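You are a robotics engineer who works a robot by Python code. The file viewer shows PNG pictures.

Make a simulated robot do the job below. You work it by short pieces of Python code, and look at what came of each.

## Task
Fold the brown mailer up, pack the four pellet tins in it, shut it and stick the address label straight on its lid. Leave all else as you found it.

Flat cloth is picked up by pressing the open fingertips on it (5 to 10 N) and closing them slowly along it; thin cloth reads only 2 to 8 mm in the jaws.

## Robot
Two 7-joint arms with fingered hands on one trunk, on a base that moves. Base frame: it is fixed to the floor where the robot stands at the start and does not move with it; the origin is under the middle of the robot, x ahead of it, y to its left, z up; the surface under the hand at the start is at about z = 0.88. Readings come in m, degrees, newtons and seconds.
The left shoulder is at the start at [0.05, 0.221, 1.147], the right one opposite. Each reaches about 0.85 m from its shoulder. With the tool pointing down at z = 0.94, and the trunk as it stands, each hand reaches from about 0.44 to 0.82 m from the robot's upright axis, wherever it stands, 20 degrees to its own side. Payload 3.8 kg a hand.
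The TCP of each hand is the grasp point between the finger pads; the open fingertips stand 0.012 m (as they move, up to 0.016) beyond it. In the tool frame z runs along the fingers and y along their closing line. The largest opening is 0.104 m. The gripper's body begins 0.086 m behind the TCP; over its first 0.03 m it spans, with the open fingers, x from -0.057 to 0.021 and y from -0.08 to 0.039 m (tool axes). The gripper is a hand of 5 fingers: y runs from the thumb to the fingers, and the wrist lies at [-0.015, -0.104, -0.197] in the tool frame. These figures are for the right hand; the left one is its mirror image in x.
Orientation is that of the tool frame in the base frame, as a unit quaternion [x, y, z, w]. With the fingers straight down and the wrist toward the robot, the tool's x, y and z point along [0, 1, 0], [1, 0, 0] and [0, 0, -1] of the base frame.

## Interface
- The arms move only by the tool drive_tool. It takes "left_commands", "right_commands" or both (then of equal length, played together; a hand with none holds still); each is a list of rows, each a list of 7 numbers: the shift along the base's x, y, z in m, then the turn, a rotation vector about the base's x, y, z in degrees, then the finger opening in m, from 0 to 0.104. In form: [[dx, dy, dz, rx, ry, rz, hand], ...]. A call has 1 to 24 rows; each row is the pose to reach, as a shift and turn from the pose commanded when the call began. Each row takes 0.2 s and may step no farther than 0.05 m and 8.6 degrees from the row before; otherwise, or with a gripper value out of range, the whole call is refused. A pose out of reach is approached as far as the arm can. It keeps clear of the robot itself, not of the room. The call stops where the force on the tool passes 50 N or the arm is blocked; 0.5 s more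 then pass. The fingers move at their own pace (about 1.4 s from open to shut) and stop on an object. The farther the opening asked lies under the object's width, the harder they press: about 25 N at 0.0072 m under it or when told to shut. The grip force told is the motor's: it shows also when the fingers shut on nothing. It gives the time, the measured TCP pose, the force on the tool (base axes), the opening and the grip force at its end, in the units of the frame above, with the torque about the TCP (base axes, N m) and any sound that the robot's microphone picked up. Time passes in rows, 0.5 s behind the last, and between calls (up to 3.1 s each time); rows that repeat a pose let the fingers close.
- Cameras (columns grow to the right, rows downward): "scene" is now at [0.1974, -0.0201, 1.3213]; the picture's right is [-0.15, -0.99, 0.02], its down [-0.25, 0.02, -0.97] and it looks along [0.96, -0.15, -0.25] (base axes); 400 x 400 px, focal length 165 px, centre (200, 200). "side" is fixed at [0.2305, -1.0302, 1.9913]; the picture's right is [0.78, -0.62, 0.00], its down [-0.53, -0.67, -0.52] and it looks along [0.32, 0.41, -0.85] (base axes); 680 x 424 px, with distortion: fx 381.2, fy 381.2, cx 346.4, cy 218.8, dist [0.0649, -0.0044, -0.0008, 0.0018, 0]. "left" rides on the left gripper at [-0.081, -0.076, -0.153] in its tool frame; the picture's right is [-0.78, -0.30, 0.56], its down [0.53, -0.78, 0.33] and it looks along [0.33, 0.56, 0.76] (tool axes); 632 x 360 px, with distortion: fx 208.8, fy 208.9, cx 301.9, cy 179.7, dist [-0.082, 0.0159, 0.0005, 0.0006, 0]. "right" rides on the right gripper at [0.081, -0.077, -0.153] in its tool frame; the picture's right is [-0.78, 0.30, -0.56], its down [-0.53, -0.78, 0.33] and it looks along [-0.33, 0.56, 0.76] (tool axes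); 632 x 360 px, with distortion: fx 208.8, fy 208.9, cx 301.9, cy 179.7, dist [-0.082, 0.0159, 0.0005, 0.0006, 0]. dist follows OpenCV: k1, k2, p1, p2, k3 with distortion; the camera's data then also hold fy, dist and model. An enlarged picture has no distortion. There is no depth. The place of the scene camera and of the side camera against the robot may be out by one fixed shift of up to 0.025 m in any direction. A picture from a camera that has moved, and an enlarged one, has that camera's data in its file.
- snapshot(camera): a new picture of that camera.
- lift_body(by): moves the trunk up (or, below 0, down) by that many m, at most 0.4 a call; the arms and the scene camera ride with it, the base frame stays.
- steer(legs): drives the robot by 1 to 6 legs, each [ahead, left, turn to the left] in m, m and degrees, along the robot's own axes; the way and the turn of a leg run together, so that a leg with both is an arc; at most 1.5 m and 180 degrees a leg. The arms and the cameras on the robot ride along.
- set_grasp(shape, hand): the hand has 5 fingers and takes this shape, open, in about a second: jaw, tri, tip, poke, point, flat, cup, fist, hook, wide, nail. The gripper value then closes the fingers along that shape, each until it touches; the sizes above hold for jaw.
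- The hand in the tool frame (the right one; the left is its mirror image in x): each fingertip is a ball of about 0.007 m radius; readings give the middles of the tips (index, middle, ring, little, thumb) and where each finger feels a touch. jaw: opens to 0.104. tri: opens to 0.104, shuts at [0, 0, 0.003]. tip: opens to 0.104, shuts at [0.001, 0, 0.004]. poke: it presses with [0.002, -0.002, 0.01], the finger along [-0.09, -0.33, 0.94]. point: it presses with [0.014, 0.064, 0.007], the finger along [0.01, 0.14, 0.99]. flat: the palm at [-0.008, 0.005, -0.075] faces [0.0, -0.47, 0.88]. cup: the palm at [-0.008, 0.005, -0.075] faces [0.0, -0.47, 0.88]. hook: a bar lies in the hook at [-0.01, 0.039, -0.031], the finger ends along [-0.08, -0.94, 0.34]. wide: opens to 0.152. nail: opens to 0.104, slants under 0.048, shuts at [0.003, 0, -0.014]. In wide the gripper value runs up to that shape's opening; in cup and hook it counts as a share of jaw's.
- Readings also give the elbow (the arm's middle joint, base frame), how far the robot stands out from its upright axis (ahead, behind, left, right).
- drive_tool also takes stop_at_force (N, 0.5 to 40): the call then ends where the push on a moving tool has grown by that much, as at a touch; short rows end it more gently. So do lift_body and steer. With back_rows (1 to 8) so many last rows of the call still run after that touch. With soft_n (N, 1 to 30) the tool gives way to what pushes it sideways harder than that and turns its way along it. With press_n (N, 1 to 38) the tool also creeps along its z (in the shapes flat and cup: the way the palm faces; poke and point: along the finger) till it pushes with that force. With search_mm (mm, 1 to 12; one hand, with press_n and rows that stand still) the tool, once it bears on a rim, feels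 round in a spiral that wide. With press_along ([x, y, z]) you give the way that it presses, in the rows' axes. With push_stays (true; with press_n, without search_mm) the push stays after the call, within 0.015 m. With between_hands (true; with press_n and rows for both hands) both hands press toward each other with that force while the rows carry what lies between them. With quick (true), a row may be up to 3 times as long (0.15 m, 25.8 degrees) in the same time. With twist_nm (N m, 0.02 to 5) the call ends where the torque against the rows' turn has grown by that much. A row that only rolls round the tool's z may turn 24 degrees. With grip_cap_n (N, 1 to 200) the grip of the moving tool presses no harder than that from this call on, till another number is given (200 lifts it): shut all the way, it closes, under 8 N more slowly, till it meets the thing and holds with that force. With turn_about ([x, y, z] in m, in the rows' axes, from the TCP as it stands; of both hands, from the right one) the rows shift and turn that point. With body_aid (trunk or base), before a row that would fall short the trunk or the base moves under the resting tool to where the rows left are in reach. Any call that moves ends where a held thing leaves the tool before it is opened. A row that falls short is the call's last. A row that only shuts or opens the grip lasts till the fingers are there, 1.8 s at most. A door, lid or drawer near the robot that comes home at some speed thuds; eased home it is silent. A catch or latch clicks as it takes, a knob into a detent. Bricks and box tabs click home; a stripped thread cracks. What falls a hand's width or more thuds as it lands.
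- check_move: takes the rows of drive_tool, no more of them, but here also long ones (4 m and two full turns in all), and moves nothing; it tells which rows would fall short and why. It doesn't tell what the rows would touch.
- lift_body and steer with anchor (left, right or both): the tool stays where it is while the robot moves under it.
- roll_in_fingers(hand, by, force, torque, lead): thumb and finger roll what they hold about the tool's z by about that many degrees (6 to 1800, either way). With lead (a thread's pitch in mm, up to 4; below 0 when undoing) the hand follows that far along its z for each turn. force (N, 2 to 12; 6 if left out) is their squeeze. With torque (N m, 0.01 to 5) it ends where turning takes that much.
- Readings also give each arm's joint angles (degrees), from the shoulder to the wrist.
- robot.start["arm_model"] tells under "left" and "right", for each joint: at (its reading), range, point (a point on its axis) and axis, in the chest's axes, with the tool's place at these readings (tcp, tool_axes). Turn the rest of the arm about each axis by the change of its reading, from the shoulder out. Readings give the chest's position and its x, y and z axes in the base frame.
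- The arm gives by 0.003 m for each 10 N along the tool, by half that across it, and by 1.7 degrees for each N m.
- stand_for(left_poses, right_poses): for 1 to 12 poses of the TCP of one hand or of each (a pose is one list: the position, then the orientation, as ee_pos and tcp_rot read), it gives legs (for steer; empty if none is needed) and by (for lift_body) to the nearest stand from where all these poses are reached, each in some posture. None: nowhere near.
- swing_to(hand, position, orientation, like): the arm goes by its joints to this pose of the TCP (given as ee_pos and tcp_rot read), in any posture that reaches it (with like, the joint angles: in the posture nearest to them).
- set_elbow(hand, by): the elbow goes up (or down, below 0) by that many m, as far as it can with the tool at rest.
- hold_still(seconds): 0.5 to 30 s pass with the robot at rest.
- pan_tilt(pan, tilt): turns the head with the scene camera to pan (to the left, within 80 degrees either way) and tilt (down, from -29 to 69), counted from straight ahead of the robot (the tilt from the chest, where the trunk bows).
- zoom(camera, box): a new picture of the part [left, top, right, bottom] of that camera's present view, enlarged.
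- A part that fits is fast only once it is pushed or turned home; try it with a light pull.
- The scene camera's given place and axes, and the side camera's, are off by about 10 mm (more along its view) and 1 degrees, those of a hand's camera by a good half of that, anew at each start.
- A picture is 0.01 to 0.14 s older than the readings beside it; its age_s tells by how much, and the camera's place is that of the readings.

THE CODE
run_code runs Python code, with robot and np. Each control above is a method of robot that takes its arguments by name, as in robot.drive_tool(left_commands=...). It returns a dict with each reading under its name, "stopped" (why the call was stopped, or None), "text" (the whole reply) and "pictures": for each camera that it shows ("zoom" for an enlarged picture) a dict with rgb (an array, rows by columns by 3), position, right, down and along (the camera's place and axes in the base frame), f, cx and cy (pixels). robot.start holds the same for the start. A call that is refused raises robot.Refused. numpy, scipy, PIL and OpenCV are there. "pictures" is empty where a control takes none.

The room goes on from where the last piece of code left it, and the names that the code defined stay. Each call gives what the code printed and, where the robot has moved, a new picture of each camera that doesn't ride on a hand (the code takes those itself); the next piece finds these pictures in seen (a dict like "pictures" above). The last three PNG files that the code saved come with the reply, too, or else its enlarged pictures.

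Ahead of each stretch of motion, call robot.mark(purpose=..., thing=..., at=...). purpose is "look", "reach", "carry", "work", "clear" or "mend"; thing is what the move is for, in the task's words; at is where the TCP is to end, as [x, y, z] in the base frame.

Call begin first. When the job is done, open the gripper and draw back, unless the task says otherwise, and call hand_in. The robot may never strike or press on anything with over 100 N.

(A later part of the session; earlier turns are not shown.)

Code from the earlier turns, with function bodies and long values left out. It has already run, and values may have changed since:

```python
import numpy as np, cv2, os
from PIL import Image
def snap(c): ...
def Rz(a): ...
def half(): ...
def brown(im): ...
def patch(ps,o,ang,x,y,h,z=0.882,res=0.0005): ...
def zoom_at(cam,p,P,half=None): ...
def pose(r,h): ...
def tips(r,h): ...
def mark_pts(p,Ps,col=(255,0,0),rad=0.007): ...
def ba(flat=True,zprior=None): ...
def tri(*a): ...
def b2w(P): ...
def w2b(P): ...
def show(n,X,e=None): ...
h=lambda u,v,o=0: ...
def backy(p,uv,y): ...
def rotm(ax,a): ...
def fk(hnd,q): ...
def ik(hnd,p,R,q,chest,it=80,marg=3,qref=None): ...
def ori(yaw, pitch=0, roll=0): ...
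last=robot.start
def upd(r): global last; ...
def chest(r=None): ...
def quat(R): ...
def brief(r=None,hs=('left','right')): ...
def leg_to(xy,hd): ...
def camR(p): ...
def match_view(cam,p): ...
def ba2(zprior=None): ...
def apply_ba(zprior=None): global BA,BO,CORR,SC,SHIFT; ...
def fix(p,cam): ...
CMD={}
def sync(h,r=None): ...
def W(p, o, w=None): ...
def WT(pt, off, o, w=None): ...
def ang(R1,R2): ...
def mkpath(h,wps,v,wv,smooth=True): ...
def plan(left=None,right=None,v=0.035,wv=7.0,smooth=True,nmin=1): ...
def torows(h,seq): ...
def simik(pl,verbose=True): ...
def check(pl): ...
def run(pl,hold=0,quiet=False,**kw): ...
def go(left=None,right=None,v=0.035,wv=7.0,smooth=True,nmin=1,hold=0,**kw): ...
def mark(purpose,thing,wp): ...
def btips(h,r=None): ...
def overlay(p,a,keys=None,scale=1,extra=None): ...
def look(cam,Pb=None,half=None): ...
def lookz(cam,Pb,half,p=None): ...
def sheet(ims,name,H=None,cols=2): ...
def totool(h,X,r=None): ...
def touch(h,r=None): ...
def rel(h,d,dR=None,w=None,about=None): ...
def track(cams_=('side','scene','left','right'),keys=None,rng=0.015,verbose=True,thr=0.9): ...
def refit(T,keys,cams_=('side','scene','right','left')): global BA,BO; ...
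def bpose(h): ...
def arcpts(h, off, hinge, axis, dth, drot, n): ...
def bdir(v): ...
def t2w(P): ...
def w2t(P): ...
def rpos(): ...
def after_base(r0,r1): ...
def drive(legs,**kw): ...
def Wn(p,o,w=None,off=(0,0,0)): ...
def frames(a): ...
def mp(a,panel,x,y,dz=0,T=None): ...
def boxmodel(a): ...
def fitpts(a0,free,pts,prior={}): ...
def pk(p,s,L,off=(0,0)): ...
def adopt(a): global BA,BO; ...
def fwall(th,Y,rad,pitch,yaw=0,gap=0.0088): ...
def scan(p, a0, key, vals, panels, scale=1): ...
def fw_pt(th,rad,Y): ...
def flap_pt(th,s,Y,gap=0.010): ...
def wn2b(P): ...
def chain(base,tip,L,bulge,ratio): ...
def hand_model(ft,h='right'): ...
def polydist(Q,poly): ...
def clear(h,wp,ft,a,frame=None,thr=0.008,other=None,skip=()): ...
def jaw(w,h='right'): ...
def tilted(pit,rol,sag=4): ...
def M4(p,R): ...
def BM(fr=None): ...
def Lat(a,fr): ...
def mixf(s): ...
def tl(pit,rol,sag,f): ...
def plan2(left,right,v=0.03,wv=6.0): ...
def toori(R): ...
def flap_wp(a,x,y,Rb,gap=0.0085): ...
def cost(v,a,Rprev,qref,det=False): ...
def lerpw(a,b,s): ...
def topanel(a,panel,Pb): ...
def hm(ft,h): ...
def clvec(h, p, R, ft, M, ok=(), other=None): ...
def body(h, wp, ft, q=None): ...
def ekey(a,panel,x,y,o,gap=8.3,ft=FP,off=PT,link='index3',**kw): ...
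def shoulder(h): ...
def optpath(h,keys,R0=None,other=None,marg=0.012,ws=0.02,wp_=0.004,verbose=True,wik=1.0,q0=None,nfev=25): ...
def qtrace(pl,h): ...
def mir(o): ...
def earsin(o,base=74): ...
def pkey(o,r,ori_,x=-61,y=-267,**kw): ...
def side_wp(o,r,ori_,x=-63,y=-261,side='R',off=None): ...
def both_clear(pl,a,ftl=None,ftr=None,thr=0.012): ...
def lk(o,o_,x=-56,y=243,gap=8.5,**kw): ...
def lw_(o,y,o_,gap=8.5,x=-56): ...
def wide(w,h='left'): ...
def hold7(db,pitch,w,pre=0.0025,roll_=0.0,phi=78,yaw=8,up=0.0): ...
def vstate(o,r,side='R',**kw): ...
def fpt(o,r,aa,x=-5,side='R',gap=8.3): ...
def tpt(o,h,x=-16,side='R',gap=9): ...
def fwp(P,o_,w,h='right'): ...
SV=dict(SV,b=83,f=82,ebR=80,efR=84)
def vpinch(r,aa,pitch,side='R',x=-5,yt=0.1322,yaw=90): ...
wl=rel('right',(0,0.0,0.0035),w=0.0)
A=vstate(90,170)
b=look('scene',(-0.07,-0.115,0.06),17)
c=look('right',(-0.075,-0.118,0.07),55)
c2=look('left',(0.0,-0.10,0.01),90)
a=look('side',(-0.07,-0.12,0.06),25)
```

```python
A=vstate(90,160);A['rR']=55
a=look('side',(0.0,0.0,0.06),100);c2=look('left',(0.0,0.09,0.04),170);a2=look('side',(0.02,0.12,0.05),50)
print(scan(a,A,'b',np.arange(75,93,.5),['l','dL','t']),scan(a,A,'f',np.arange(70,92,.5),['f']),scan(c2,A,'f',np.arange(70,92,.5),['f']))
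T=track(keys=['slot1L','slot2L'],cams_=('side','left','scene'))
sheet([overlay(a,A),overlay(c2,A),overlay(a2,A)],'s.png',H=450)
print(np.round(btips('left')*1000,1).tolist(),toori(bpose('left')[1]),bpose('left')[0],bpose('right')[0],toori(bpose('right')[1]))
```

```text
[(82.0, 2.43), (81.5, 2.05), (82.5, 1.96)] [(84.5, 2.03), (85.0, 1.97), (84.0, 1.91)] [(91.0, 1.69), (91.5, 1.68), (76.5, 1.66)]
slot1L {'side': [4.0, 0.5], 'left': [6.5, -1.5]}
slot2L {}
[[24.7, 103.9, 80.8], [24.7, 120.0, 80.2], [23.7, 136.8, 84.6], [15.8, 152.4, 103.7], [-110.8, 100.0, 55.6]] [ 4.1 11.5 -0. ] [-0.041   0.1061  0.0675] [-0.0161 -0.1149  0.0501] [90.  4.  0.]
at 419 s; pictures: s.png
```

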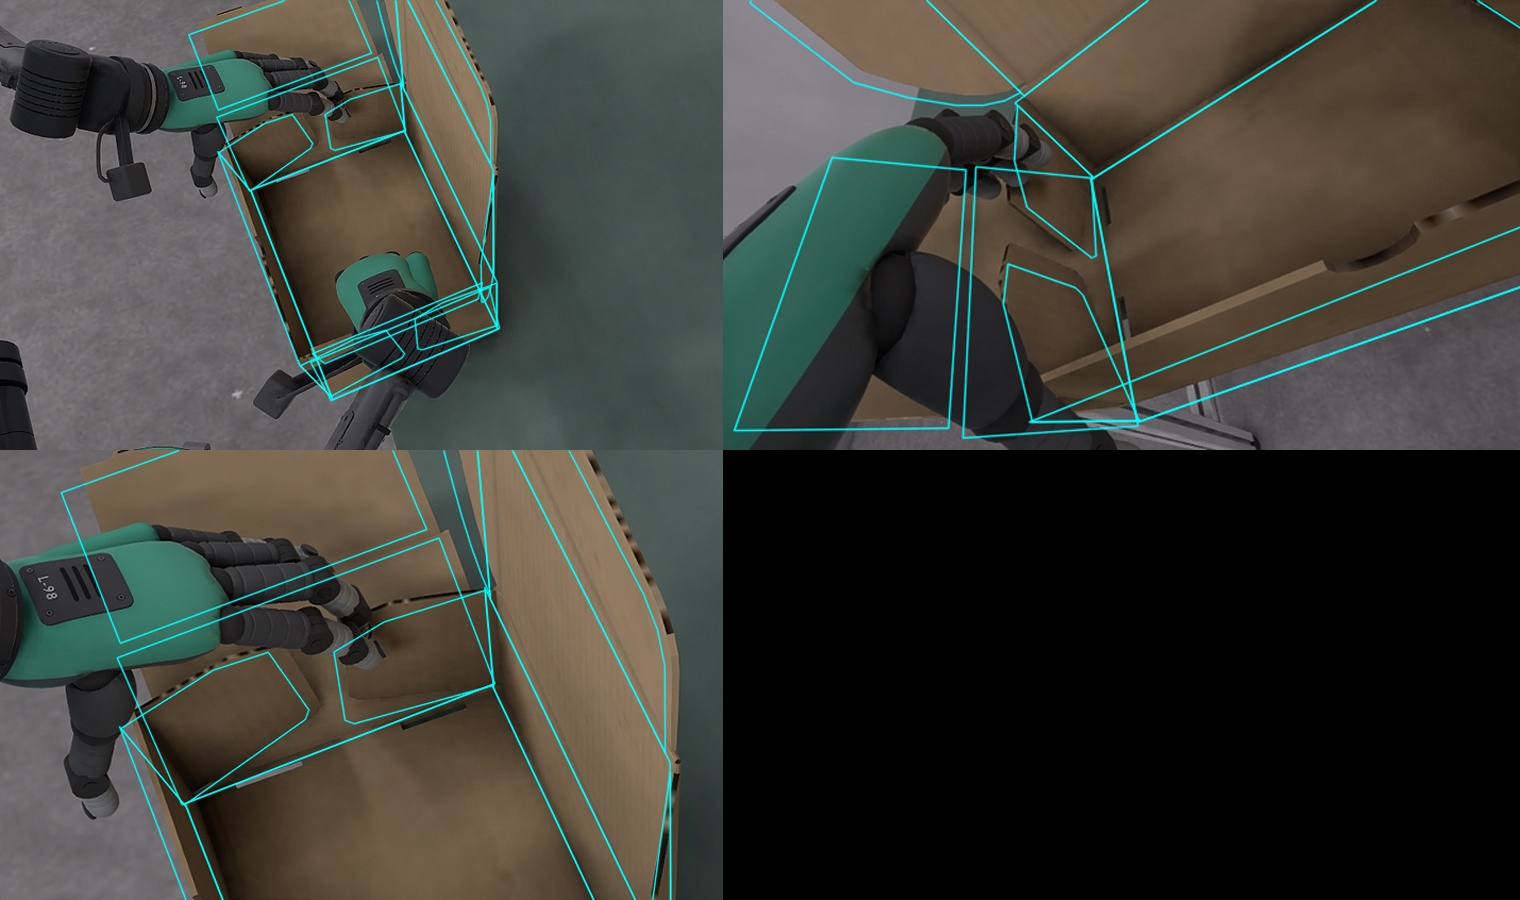

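```python
s_=450/424
pts=pk(a2,s_,[(82,470,'iL',-72.5,279.5),(449,530,'oL',79.5,198.5),(433,716,'base',41,115),(269,774,'base',-41,115),(497,589,'b',155,118.5),(352,697,'ebL',80.5,188),(321,702,'efL',-85,192),(283,643,'efL',-137.5,192)],off=(0,450))
pts+=pk(a,s_,[(500,329,'base',78,-121),(332,400,'base',-78,-121)])
pts+=pk(c2,450/c2['rgb'].shape[0],[(1107,203,'base',41,115),(1010,243,'efL',-137.5,192),(1008,197,'ebL',137.5,192),(1371,256,'f',-150,0)],off=(723,0))
A2=fitpts(A,['x','y','yaw','f','b','ebL','efL','oL'],pts)
a=look('side',(0.0,0.0,0.06),100);c2=look('left',(0.0,0.09,0.04),170);c3=look('left',(0.03,0.125,0.07),50);b=look('scene',(0.0,0.0,0.05),75)
sheet([overlay(a,A2),overlay(c2,A2),overlay(c3,A2),overlay(b,A2)],'s.png',H=450)
```

```text
{'x': 3.3, 'y': 0.4, 'yaw': -1.4, 'f': 84.6, 'b': 81.0, 'ebL': 79.6, 'efL': 76.6, 'oL': 39.3} err [2.9 0.7 1.6 2.6 3.8 4.5 1.2 1.9 1.9 3.2 4.1 4.6 1.9 1.5]
at 419 s; pictures: s.png
```

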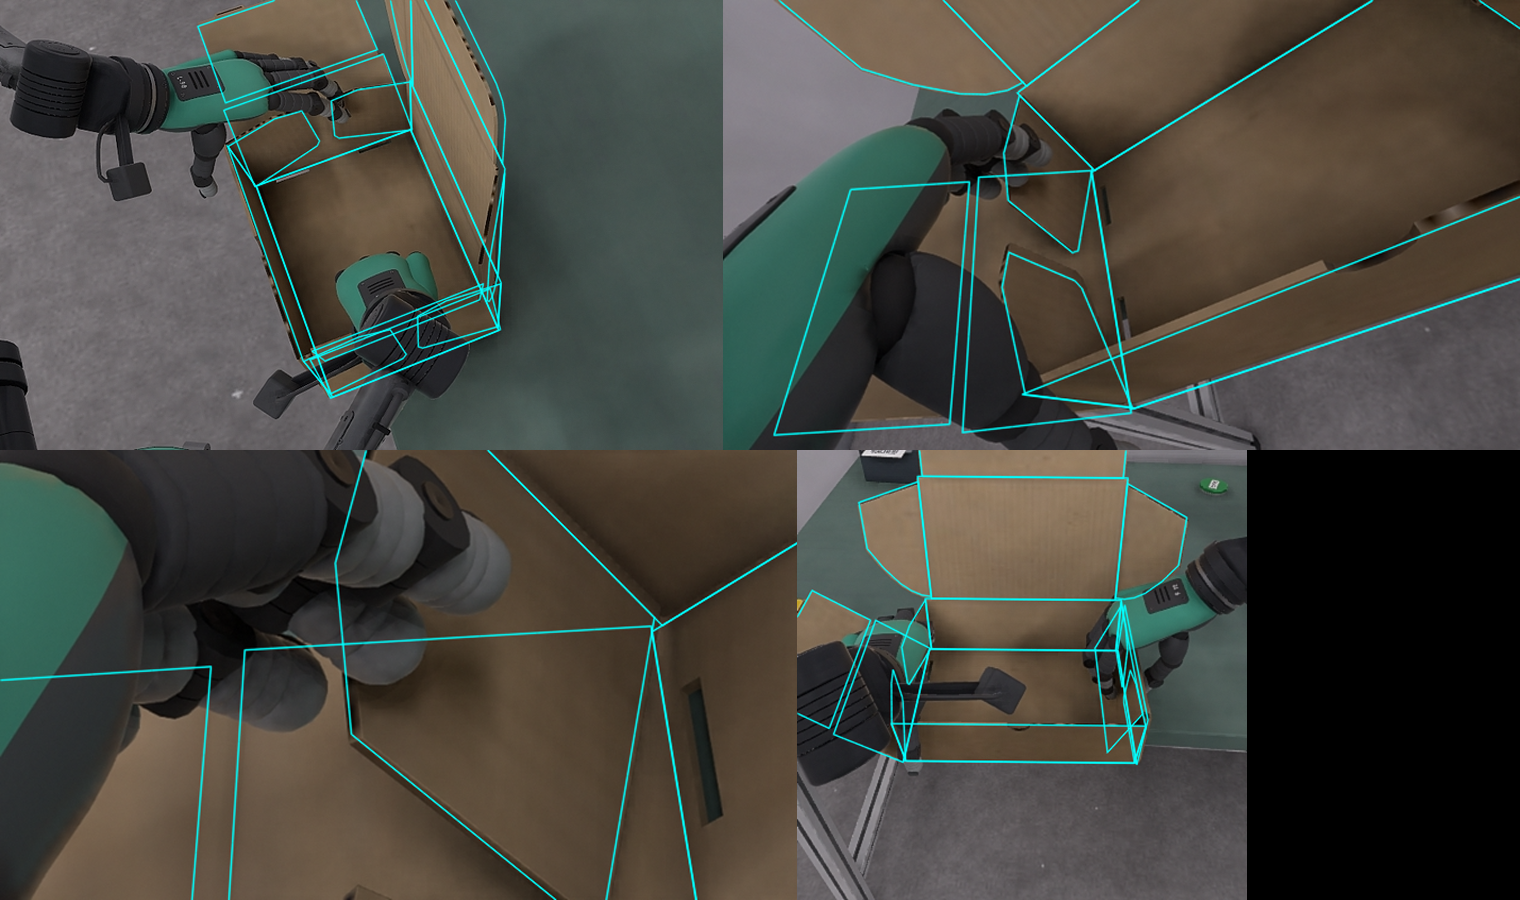

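```python
A2=adopt(A2);SV=dict(SV,f=84,b=81.5,ebL=80,efL=77,oL=40)
print(np.round(btips('left')*1000,1).tolist(),np.round(btips('right')*1000,1).tolist())
def lhold(Xm,Ym,Zm,pitch,w,yaw=6): return WT((Xm,Ym,Zm),wide(w)[1],(yaw,pitch,0),w)
zc=mp(SV,'ebL',78+72.5,118.5+34)[2]+0.0072;print(zc)
l1=lhold(0.028,0.122,0.094,11,0.135);l2=lhold(0.0555,0.126,0.093,9.5,0.135);l3=lhold(0.0555,0.126,zc-0.003,8,0.135)
for l_ in(l1,l2,l3): print(np.round(w2b(l_[0]+wide(l_[2])[[1,4]]@l_[1].T)*1000,1).tolist(),clear('left',l_,wide(l_[2]),dict(SV,f=90 if l_ is not l1 else 84),thr=0.006))
rl=rel('right',(0,0.007,0.002),w=0.036)
mark('mend','front and back walls of the mailer, fully upright',l3)
r=run(plan(left=[l1],right=[rl],nmin=4),hold=1,quiet=True)
brief();print(touch('right'))
```

```text
[[18.9, 104.0, 80.8], [18.5, 120.1, 80.2], [17.1, 136.9, 84.6], [8.8, 152.3, 103.7], [-116.5, 96.8, 55.6]] [[-25.1, -97.4, 46.5], [-8.6, -97.3, 46.6], [8.4, -97.0, 52.3], [24.3, -99.7, 62.3], [-18.7, -128.8, 46.8]]
0.0859325652003599
[[28.0, 122.0, 94.0], [-117.8, 95.9, 66.3]] {}
[[55.5, 126.0, 93.0], [-90.9, 99.9, 69.2]] {'thumb3-f': 3, 'middle3-ebL': 6}
[[55.5, 126.0, 82.9], [-91.5, 99.8, 63.0]] {'thumb3-f': 3, 'middle3-ebL': -4}
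t 421.5 stopped: None
left box [-45.6 103.8  73.7] F(box) [-0.1 -0.1  0. ] w 0.1354 gf 0.0 wide q [31.8, 43.6, -49.7, 132.3, 7.9, -90.0, 65.1]
right box [ -19.3 -108.5   51.7] F(box) [-0.1  0.7  1.3] w 0.036 gf 0.0 jaw q [47.8, 38.7, -46.5, 93.4, 88.9, -76.1, -54.4]
  > right_touch: [-, [-0.0107, 0.0197, 0.007], -, -, -]
  > left joints allow a turn about the tool's z of: [250.0, -30.0]
  > right joints allow a turn about the tool's z of: [130.0, -130.0]
[None, [-9.1, -88.1, 46.1], None, None, None]
at 422 s; pictures: scene, side
```

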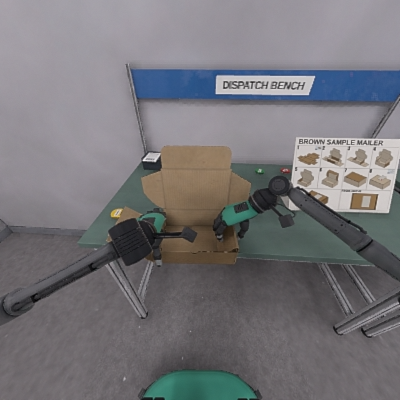

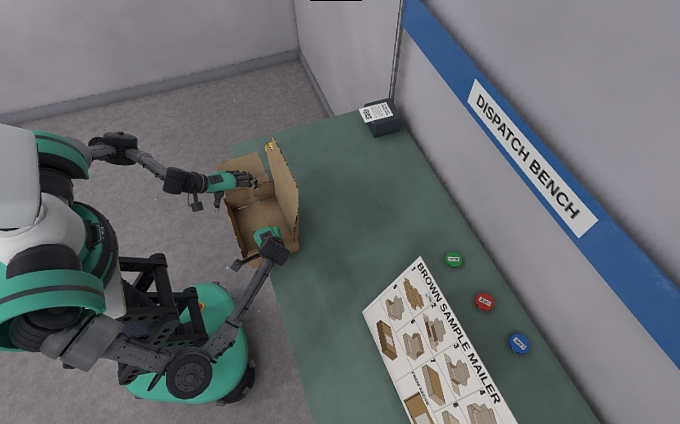

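```python
A=vstate(90,146);A['rR']=55
a=look('side',(0.0,0.0,0.06),100);c2=look('left',(0.0,0.09,0.04),170);a2=look('side',(0.02,0.12,0.05),50);c3=look('left',(0.045,0.125,0.07),50)
print(scan(a,A,'b',np.arange(70,90,.5),['l','dL','t']),scan(a,A,'f',np.arange(70,92,.5),['f']),scan(a2,A,'ebL',np.arange(70,92,1.),['ebL']),scan(c3,A,'ebL',np.arange(70,92,1.),['ebL']))
sheet([overlay(a,A),overlay(c2,A),overlay(a2,A),overlay(c3,A)],'s.png',H=450)
```

```text
[(83.0, 5.25), (83.5, 4.59), (82.5, 3.06)] [(80.5, 2.34), (81.0, 2.33), (80.0, 2.29)] [(81.0, 1.4), (80.0, 1.38), (79.0, 1.28)] [(78.0, 1.61), (80.0, 1.44), (81.0, 1.37)]
at 422 s; pictures: s.png
```

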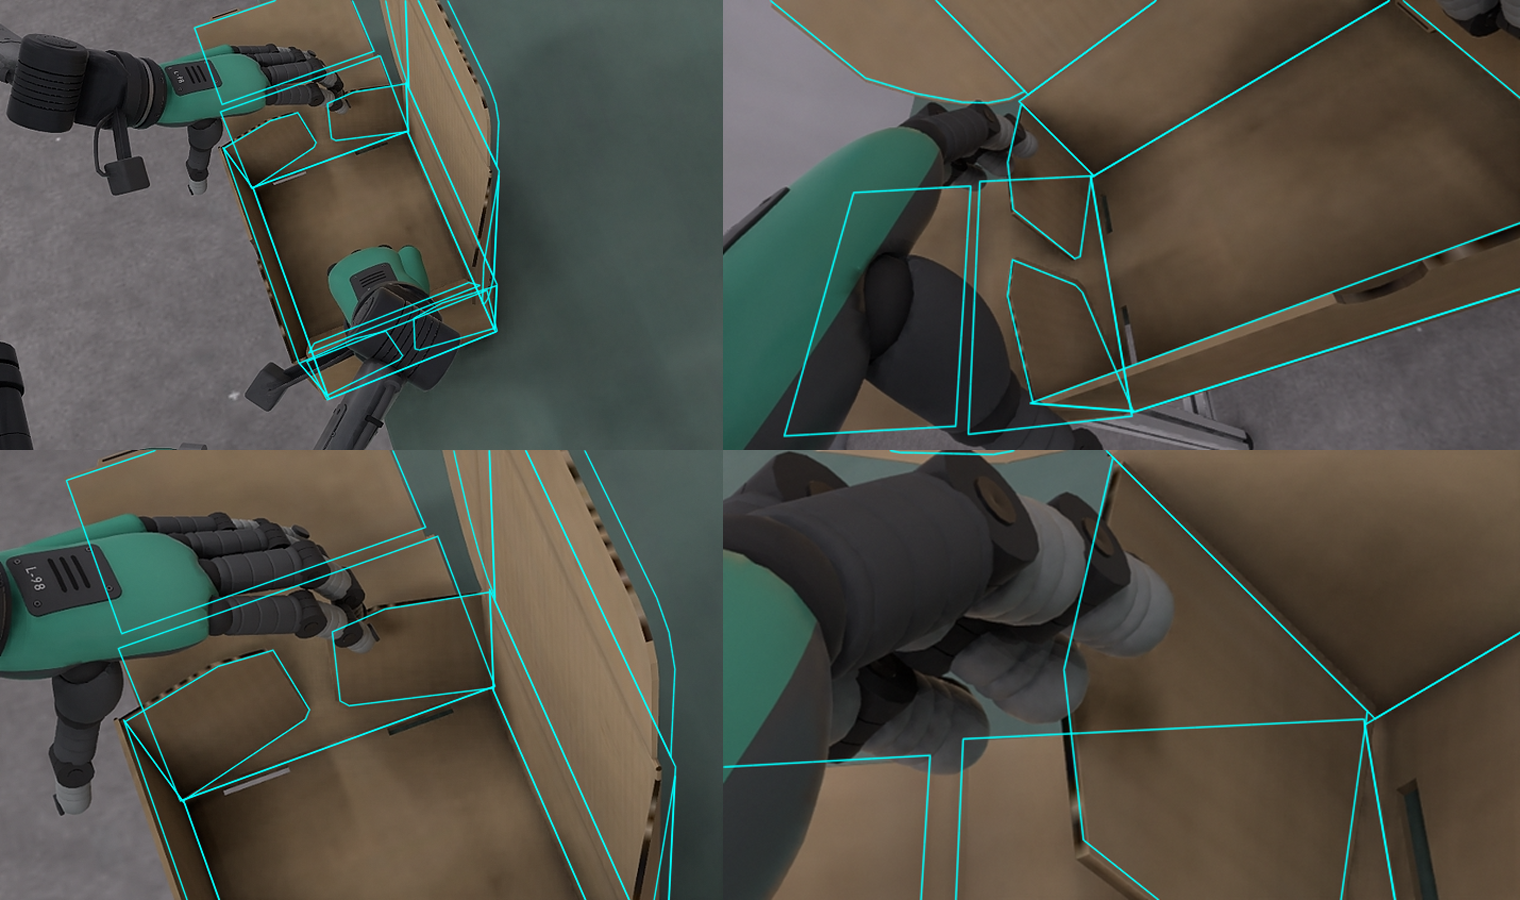

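```python
SV=dict(SV,f=81,b=83)
zc=mp(SV,'ebL',78+72.5,118.5+34)[2]+0.0072
l2=lhold(0.050,0.1255,0.093,9,0.146);l3=lhold(0.054,0.1255,zc-0.0025,7.5,0.146)
for l_ in(l2,l3): print(np.round(w2b(l_[0]+wide(l_[2])[[1,4]]@l_[1].T)*1000,1).tolist(),clear('left',l_,wide(l_[2]),SV,thr=0.008))
mark('mend','front and back walls of the mailer, fully upright',l3)
r=run(plan(left=[l2,l3],v=0.008,nmin=5),hold=1)
print(touch('left'),last['left_fingertips'],np.round(btips('left')*1000,1).tolist())
```

```text
[[50.0, 125.5, 93.0], [-107.5, 98.3, 68.4]] {'middle3-ebL': 6}
[[54.0, 125.5, 82.8], [-104.1, 98.3, 62.4]] {'thumb3-f': 6, 'middle3-ebL': -4}
t 423.2 stopped: None
left box [-26.4 106.2  64.7] F(box) [-1.4  0.3  6.5] w 0.1479 gf 4.9 wide q [33.9, 41.3, -48.4, 126.3, 12.4, -88.8, 62.1]
  > left_touch: [-, [0.0109, 0.0848, -0.0048], -, -, [0.0007, -0.0586, -0.0223]]
  > right_touch: [[0.0054, 0.02, 0.0079], [-0.0104, 0.0205, 0.0075], -, -, -]
  > left joints allow a turn about the tool's z of: [240.0, -60.0]
[None, [55.6, 125.7, 79.9], None, None, [-87.0, 100.5, 79.7]] [[-0.0065, 0.0784, -0.011], [0.0107, 0.0805, -0.0119], [0.0287, 0.0767, -0.0119], [0.0446, 0.0708, -0.0302], [0.0009, -0.0818, -0.0119]] [[50.3, 107.7, 85.3], [50.5, 125.0, 86.5], [44.9, 142.5, 86.0], [35.2, 157.5, 103.4], [-108.7, 98.5, 66.5]]
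at 423 s; pictures: scene, side
```

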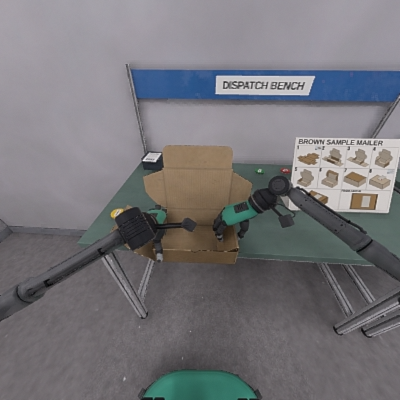

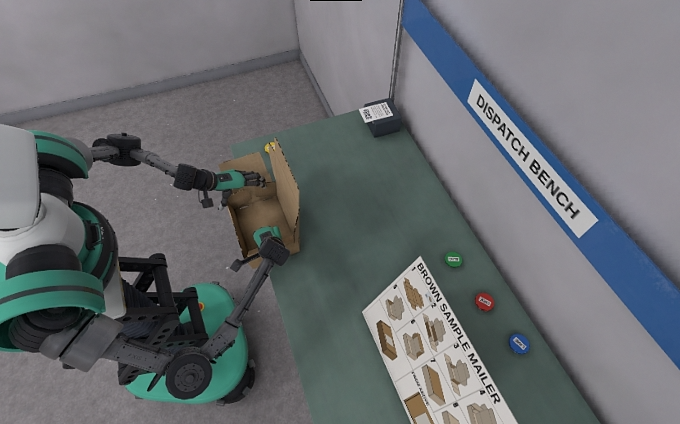

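```python
wl=rel('left',(-0.003,-0.001,0.0025),w=0.127)
CMD['left'][2]=0.127
r=run(plan(left=[wl],nmin=3),hold=7,grip_cap_n=9)
print(touch('left'),last['left_fingertips'],np.round(btips('left')*1000,1).tolist())
A=vstate(90,146,b=88,f=88);A['rR']=55
a=look('side',(0.0,0.0,0.06),100);c2=look('left',(0.0,0.09,0.04),170)
print(scan(a,A,'b',np.arange(80,93,.5),['l','dL','t']),scan(a,A,'f',np.arange(78,93,.5),['f']))
sheet([overlay(a,A),overlay(c2,A)],'s.png',H=480)
```

```text
t 425.9 stopped: None
left box [-28.7 104.7  66.2] F(box) [0.1 0.1 5.3] w 0.132 gf 5.8 wide q [33.7, 41.4, -48.5, 127.2, 11.7, -89.3, 62.4]
  > left_mean force: [0.15, 0.04, 3.05]
  > left_touch: [-, [0.0118, 0.0814, -0.0013], -, -, -]
  > right_mean force: [-0.22, 0.59, 1.09]
  > right_touch: [[0.0075, 0.0206, 0.0088], [-0.0112, 0.0205, 0.0082], -, -, [-0.0017, -0.0193, 0.0029]]
  > left joints allow a turn about the tool's z of: [240.0, -60.0]
[None, [50.2, 124.7, 78.4], None, None, None] [[-0.0064, 0.0715, -0.0052], [0.0107, 0.0782, -0.0081], [0.027, 0.0698, -0.0049], [0.0432, 0.0646, -0.0245], [-0.0003, -0.0695, -0.0032]] [[41.8, 105.6, 80.9], [46.2, 123.2, 84.7], [36.7, 138.6, 80.4], [27.3, 154.0, 99.1], [-97.6, 97.3, 60.2]]
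[(84.0, 2.01), (84.5, 2.0), (92.5, 1.61)] [(84.0, 1.56), (84.5, 1.55), (83.5, 1.53)]
at 426 s; pictures: scene, side, s.png
```

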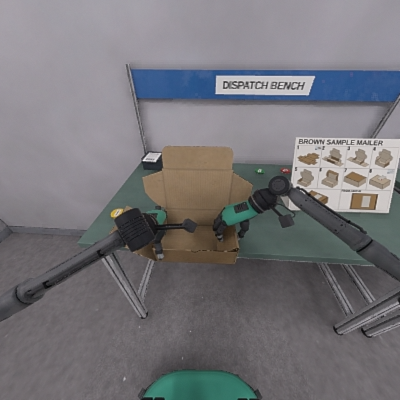

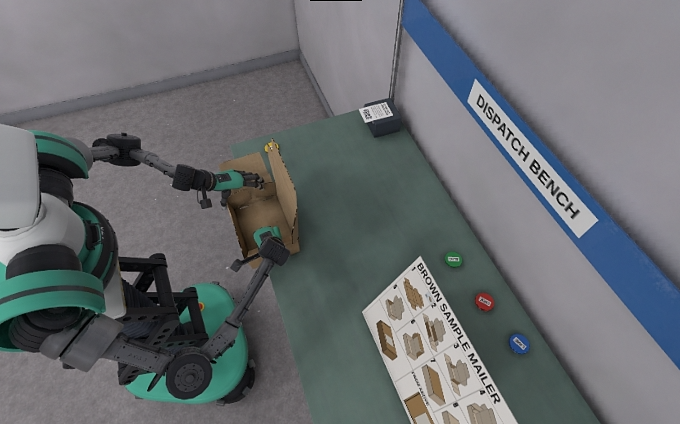

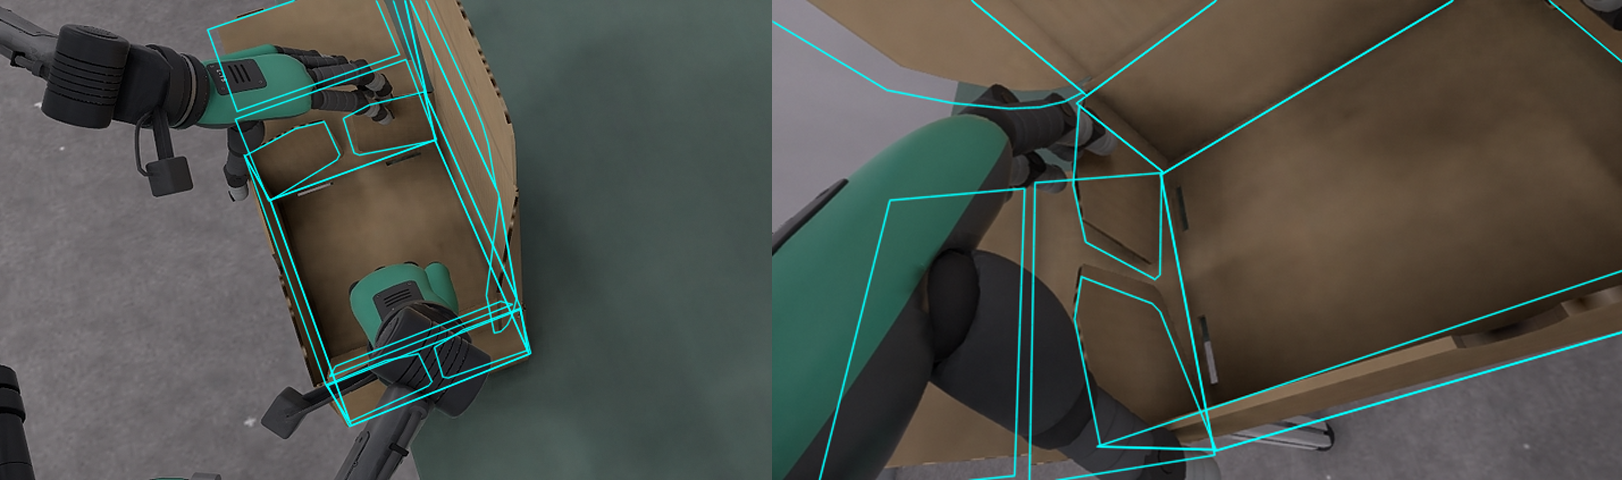

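```python
wl=rel('left',(-0.005,-0.0065,0.0),w=0.094)
CMD['left'][2]=0.094
r=run(plan(left=[wl],nmin=5),hold=5)
print(touch('left'),last['left_fingertips'],np.round(btips('left')*1000,1).tolist())
A=vstate(90,146,b=88,f=88,ebL=88,efL=85,x=1.5,yaw=-0.7);A['rR']=55
a=look('side',(0.0,0.0,0.06),100);c2=look('left',(0.0,0.09,0.04),170);c=look('right',(-0.075,-0.118,0.07),90)
print(scan(a,A,'b',np.arange(80,92,.5),['l','dL','t']),scan(a,A,'f',np.arange(78,93,.5),['f']))
sheet([overlay(a,A),overlay(c2,A),c],'s.png',H=450)
```

```text
resync left [0.6 2.7 3.4] 0.8
t 427.2 stopped: stopped in row 5 (left hand): the held thing left the tool; the commanded pose is now the measured one
left box [-30.2 101.9  67.4] F(box) [0.4 0.9 3.1] w 0.1221 gf 8.7 wide q [33.7, 41.0, -49.0, 127.7, 10.5, -89.8, 62.8]
  > left_touch: [-, [0.0102, 0.0739, 0.004], -, -, [-0.0012, -0.0533, -0.0039]]
  > right_touch: [[0.0063, 0.0194, 0.0062], -, -, -, [0.0006, -0.0168, 0.0031]]
  > left joints allow a turn about the tool's z of: [240.0, -60.0]
  > stopped in row 5 (left hand): the held thing left the tool; the commanded pose is now the measured one
[None, [42.1, 119.8, 74.2], None, None, [-83.0, 95.1, 63.6]] [[-0.0064, 0.0635, -0.0004], [0.0111, 0.0714, -0.0027], [0.0278, 0.0649, -0.0027], [0.0436, 0.062, -0.023], [0.0, -0.0609, -0.0011]] [[33.0, 102.1, 77.0], [38.6, 120.3, 80.4], [30.4, 136.3, 79.5], [23.0, 151.3, 99.2], [-90.2, 95.5, 59.8]]
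[(91.0, 3.76), (90.5, 3.42), (91.5, 3.06)] [(84.0, 1.56), (84.5, 1.54), (85.0, 1.51)]
at 428 s; pictures: scene, side, s.png
```

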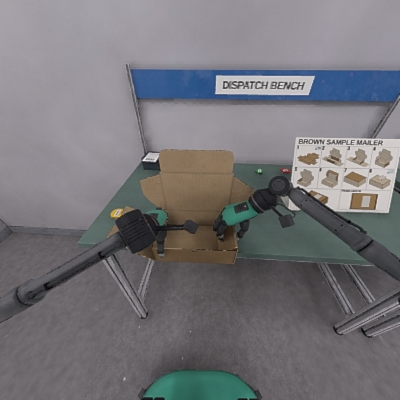

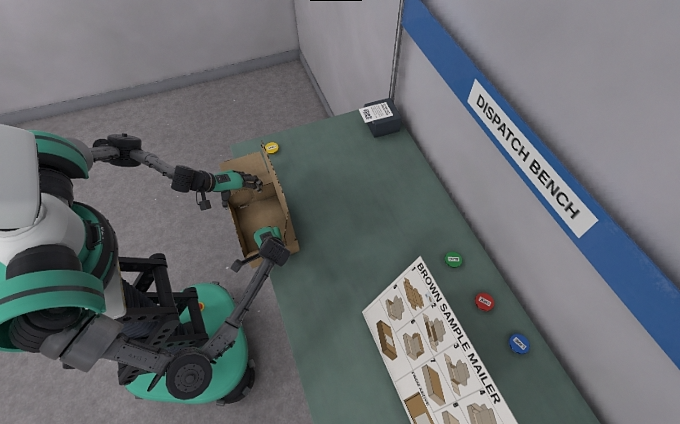

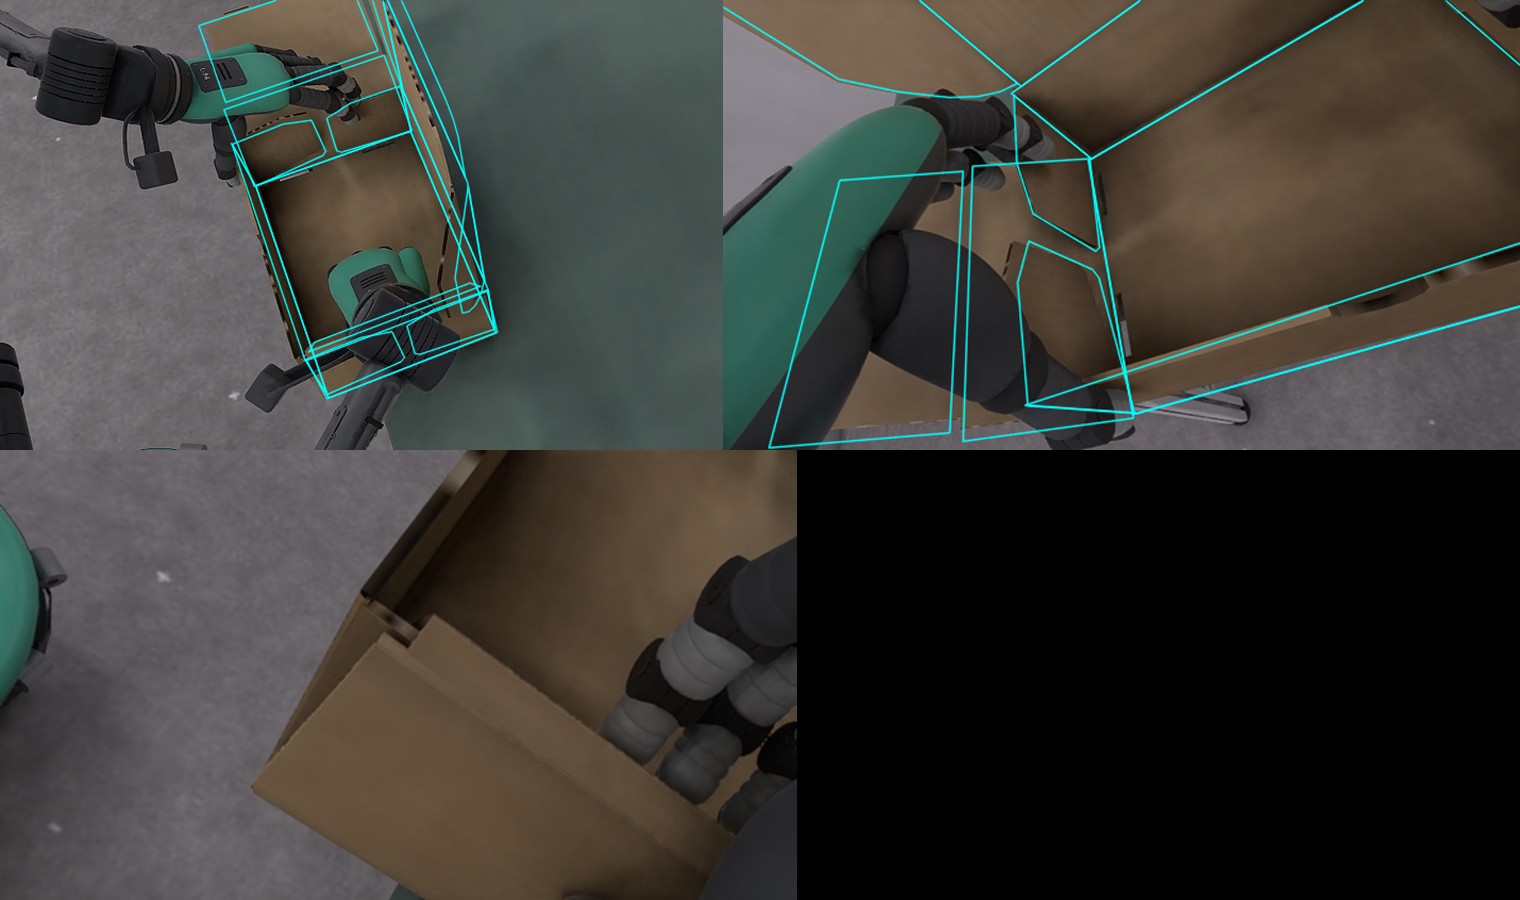

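```python
r=run({'left':[(CMD['left'][0],CMD['left'][1],0.094)]*5})
print(touch('left'),last['left_fingertips'],np.round(btips('left')*1000,1).tolist())
A=vstate(90,146,b=90,f=88,ebL=90,efL=80,x=1.5,yaw=-0.7);A['rR']=55
a=look('side',(0.0,0.0,0.06),100);c2=look('left',(0.0,0.09,0.04),170);c=look('right',(-0.075,-0.118,0.07),90)
print(scan(a,A,'b',np.arange(80,94,.5),['l','dL','t']),scan(a,A,'f',np.arange(78,93,.5),['f']))
sheet([overlay(a,A),overlay(c2,A),c],'s.png',H=450)
```

```text
resync left [1. 0. 0.] 0.4
t 429.8 stopped: stopped in row 5 (left hand): the held thing left the tool; the commanded pose is now the measured one
left box [-29.1 102.   67.4] F(box) [-0.3  0.8 -0.3] w 0.0949 gf 0.1 wide q [33.7, 40.9, -48.9, 127.5, 10.9, -89.8, 62.7]
  > left_mean force: [-1.3, 0.32, 5.58]
  > left_touch: [-, -, -, -, [-0.0028, -0.0416, -0.0195]]
  > right_mean force: [0.08, -0.42, 0.6]
  > right_touch: [[0.0068, 0.0201, 0.0079], -, -, -, [-0.0015, -0.0162, 0.0029]]
  > left joints allow a turn about the tool's z of: [240.0, -60.0]
  > stopped in row 5 (left hand): the held thing left the tool; the commanded pose is now the measured one
[None, None, None, None, [-72.5, 94.5, 81.1]] [[-0.0062, 0.0536, 0.0037], [0.0112, 0.053, 0.0042], [0.0266, 0.0545, 0.0006], [0.0433, 0.053, -0.0165], [0.0001, -0.0554, 0.003]] [[24.8, 101.4, 71.1], [22.5, 118.7, 70.6], [21.8, 134.1, 74.4], [16.3, 150.3, 91.2], [-83.3, 96.3, 56.9]]
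[(81.5, 2.09), (82.0, 1.97), (91.5, 1.57)] [(87.0, 1.09), (90.0, 1.09), (89.5, 1.08)]
at 430 s; pictures: scene, side, s.png
```

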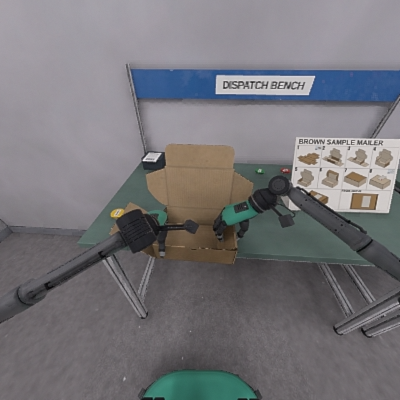

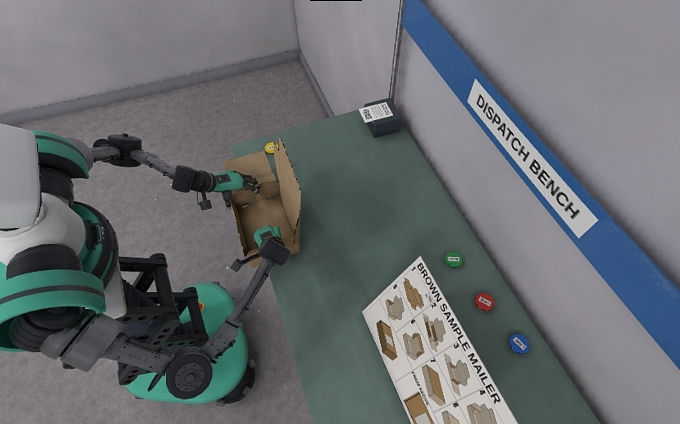

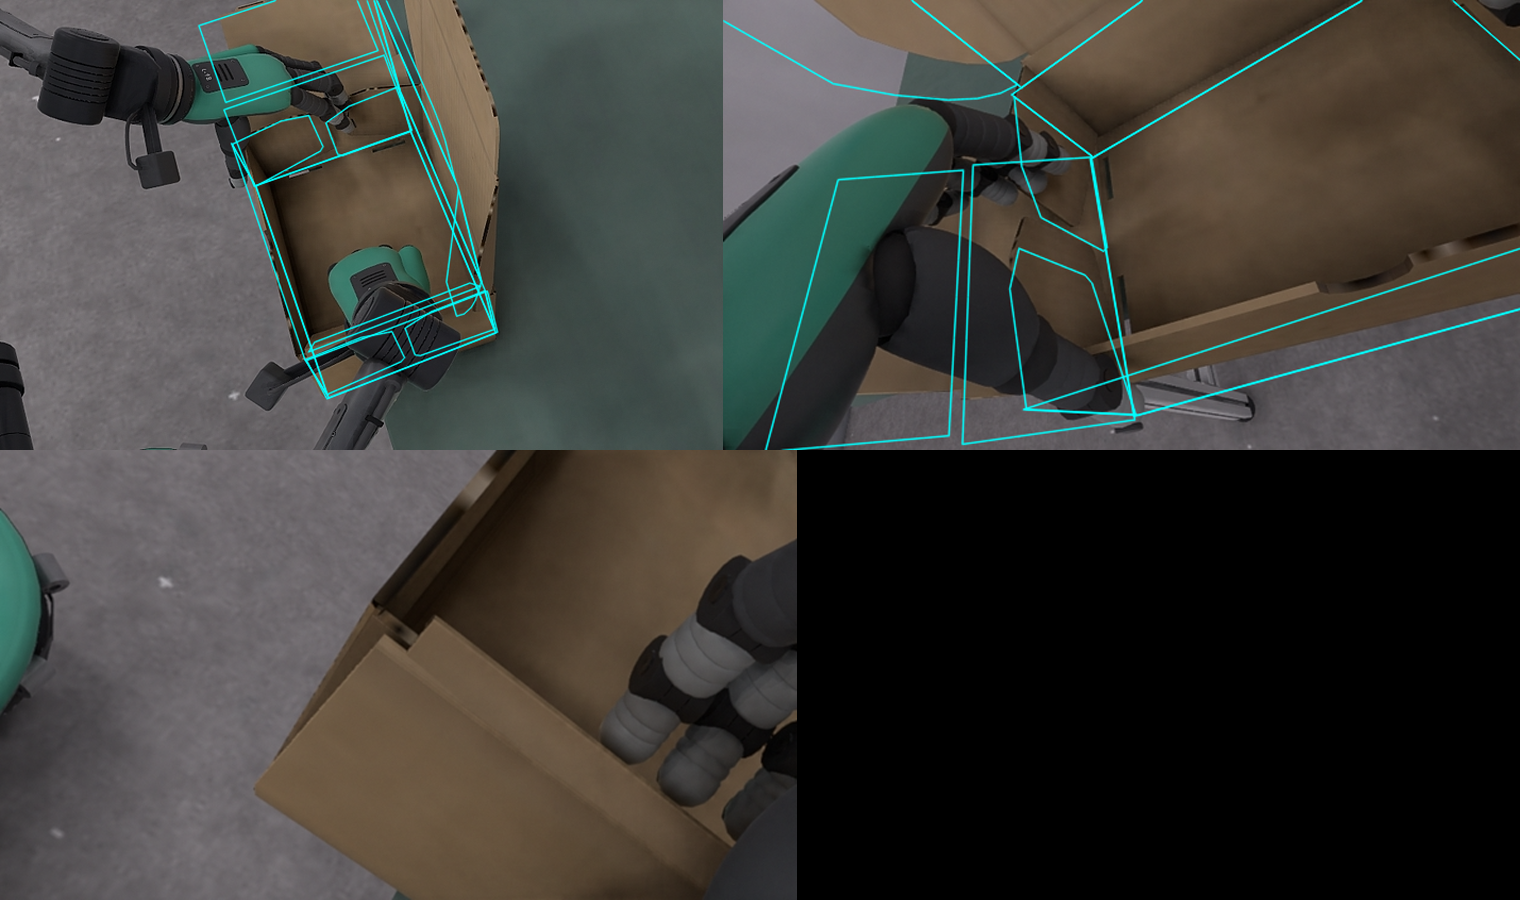

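```python
CMD['left'][2]=0.095
l1=rel('left',(-0.004,0,0.014),w=0.095);l2=rel('left',(0.004,0.002,0.012),w=0.128)
mark('mend','front and back walls of the mailer, fully upright',l2)
r=run(plan(left=[l1,l2],v=0.012,nmin=4),hold=2,grip_cap_n=15)
print(last['left_fingertips'],np.round(btips('left')*1000,1).tolist(),touch('left'),touch('right'))
A=vstate(90,146,b=83,f=84,ebL=80,efL=78,x=7,yaw=-3,oL=38);A['rR']=55
a=look('side',(0.0,0.0,0.06),100);c2=look('left',(0.0,0.09,0.04),170);a2=look('side',(0.02,0.12,0.05),50)
Image.fromarray(overlay(a,A,scale=2)).save('a.png');Image.fromarray(overlay(c2,A,scale=2)).save('b.png');Image.fromarray(overlay(a2,A,scale=2)).save('c.png')
```

```text
t 431.9 stopped: None
left box [-26.7 103.4  79.2] F(box) [-0.6 -0.1 -0.4] w 0.1274 gf 0.1 wide q [34.8, 40.5, -47.8, 127.6, 12.3, -91.1, 61.6]
  > left_mean force: [0.15, -0.03, 0.27]
  > right_mean force: [0.53, 0.07, 1.23]
  > right_touch: [[0.0073, 0.0194, 0.0071], -, -, -, [-0.0011, -0.0169, 0.0027]]
  > left joints allow a turn about the tool's z of: [240.0, -60.0]
[[-0.0052, 0.0696, -0.005], [0.0114, 0.0711, -0.0031], [0.0275, 0.0711, -0.0063], [0.0423, 0.0672, -0.0274], [0.0, -0.0702, -0.0045]] [[41.7, 105.4, 93.7], [41.7, 122.1, 92.1], [39.6, 138.0, 95.3], [31.3, 152.0, 115.7], [-96.5, 96.0, 74.1]] None [[-25.7, -88.6, 45.7], None, None, None, [-16.4, -124.9, 47.7]]
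at 432 s; pictures: scene, side, a.png, b.png, c.png
```

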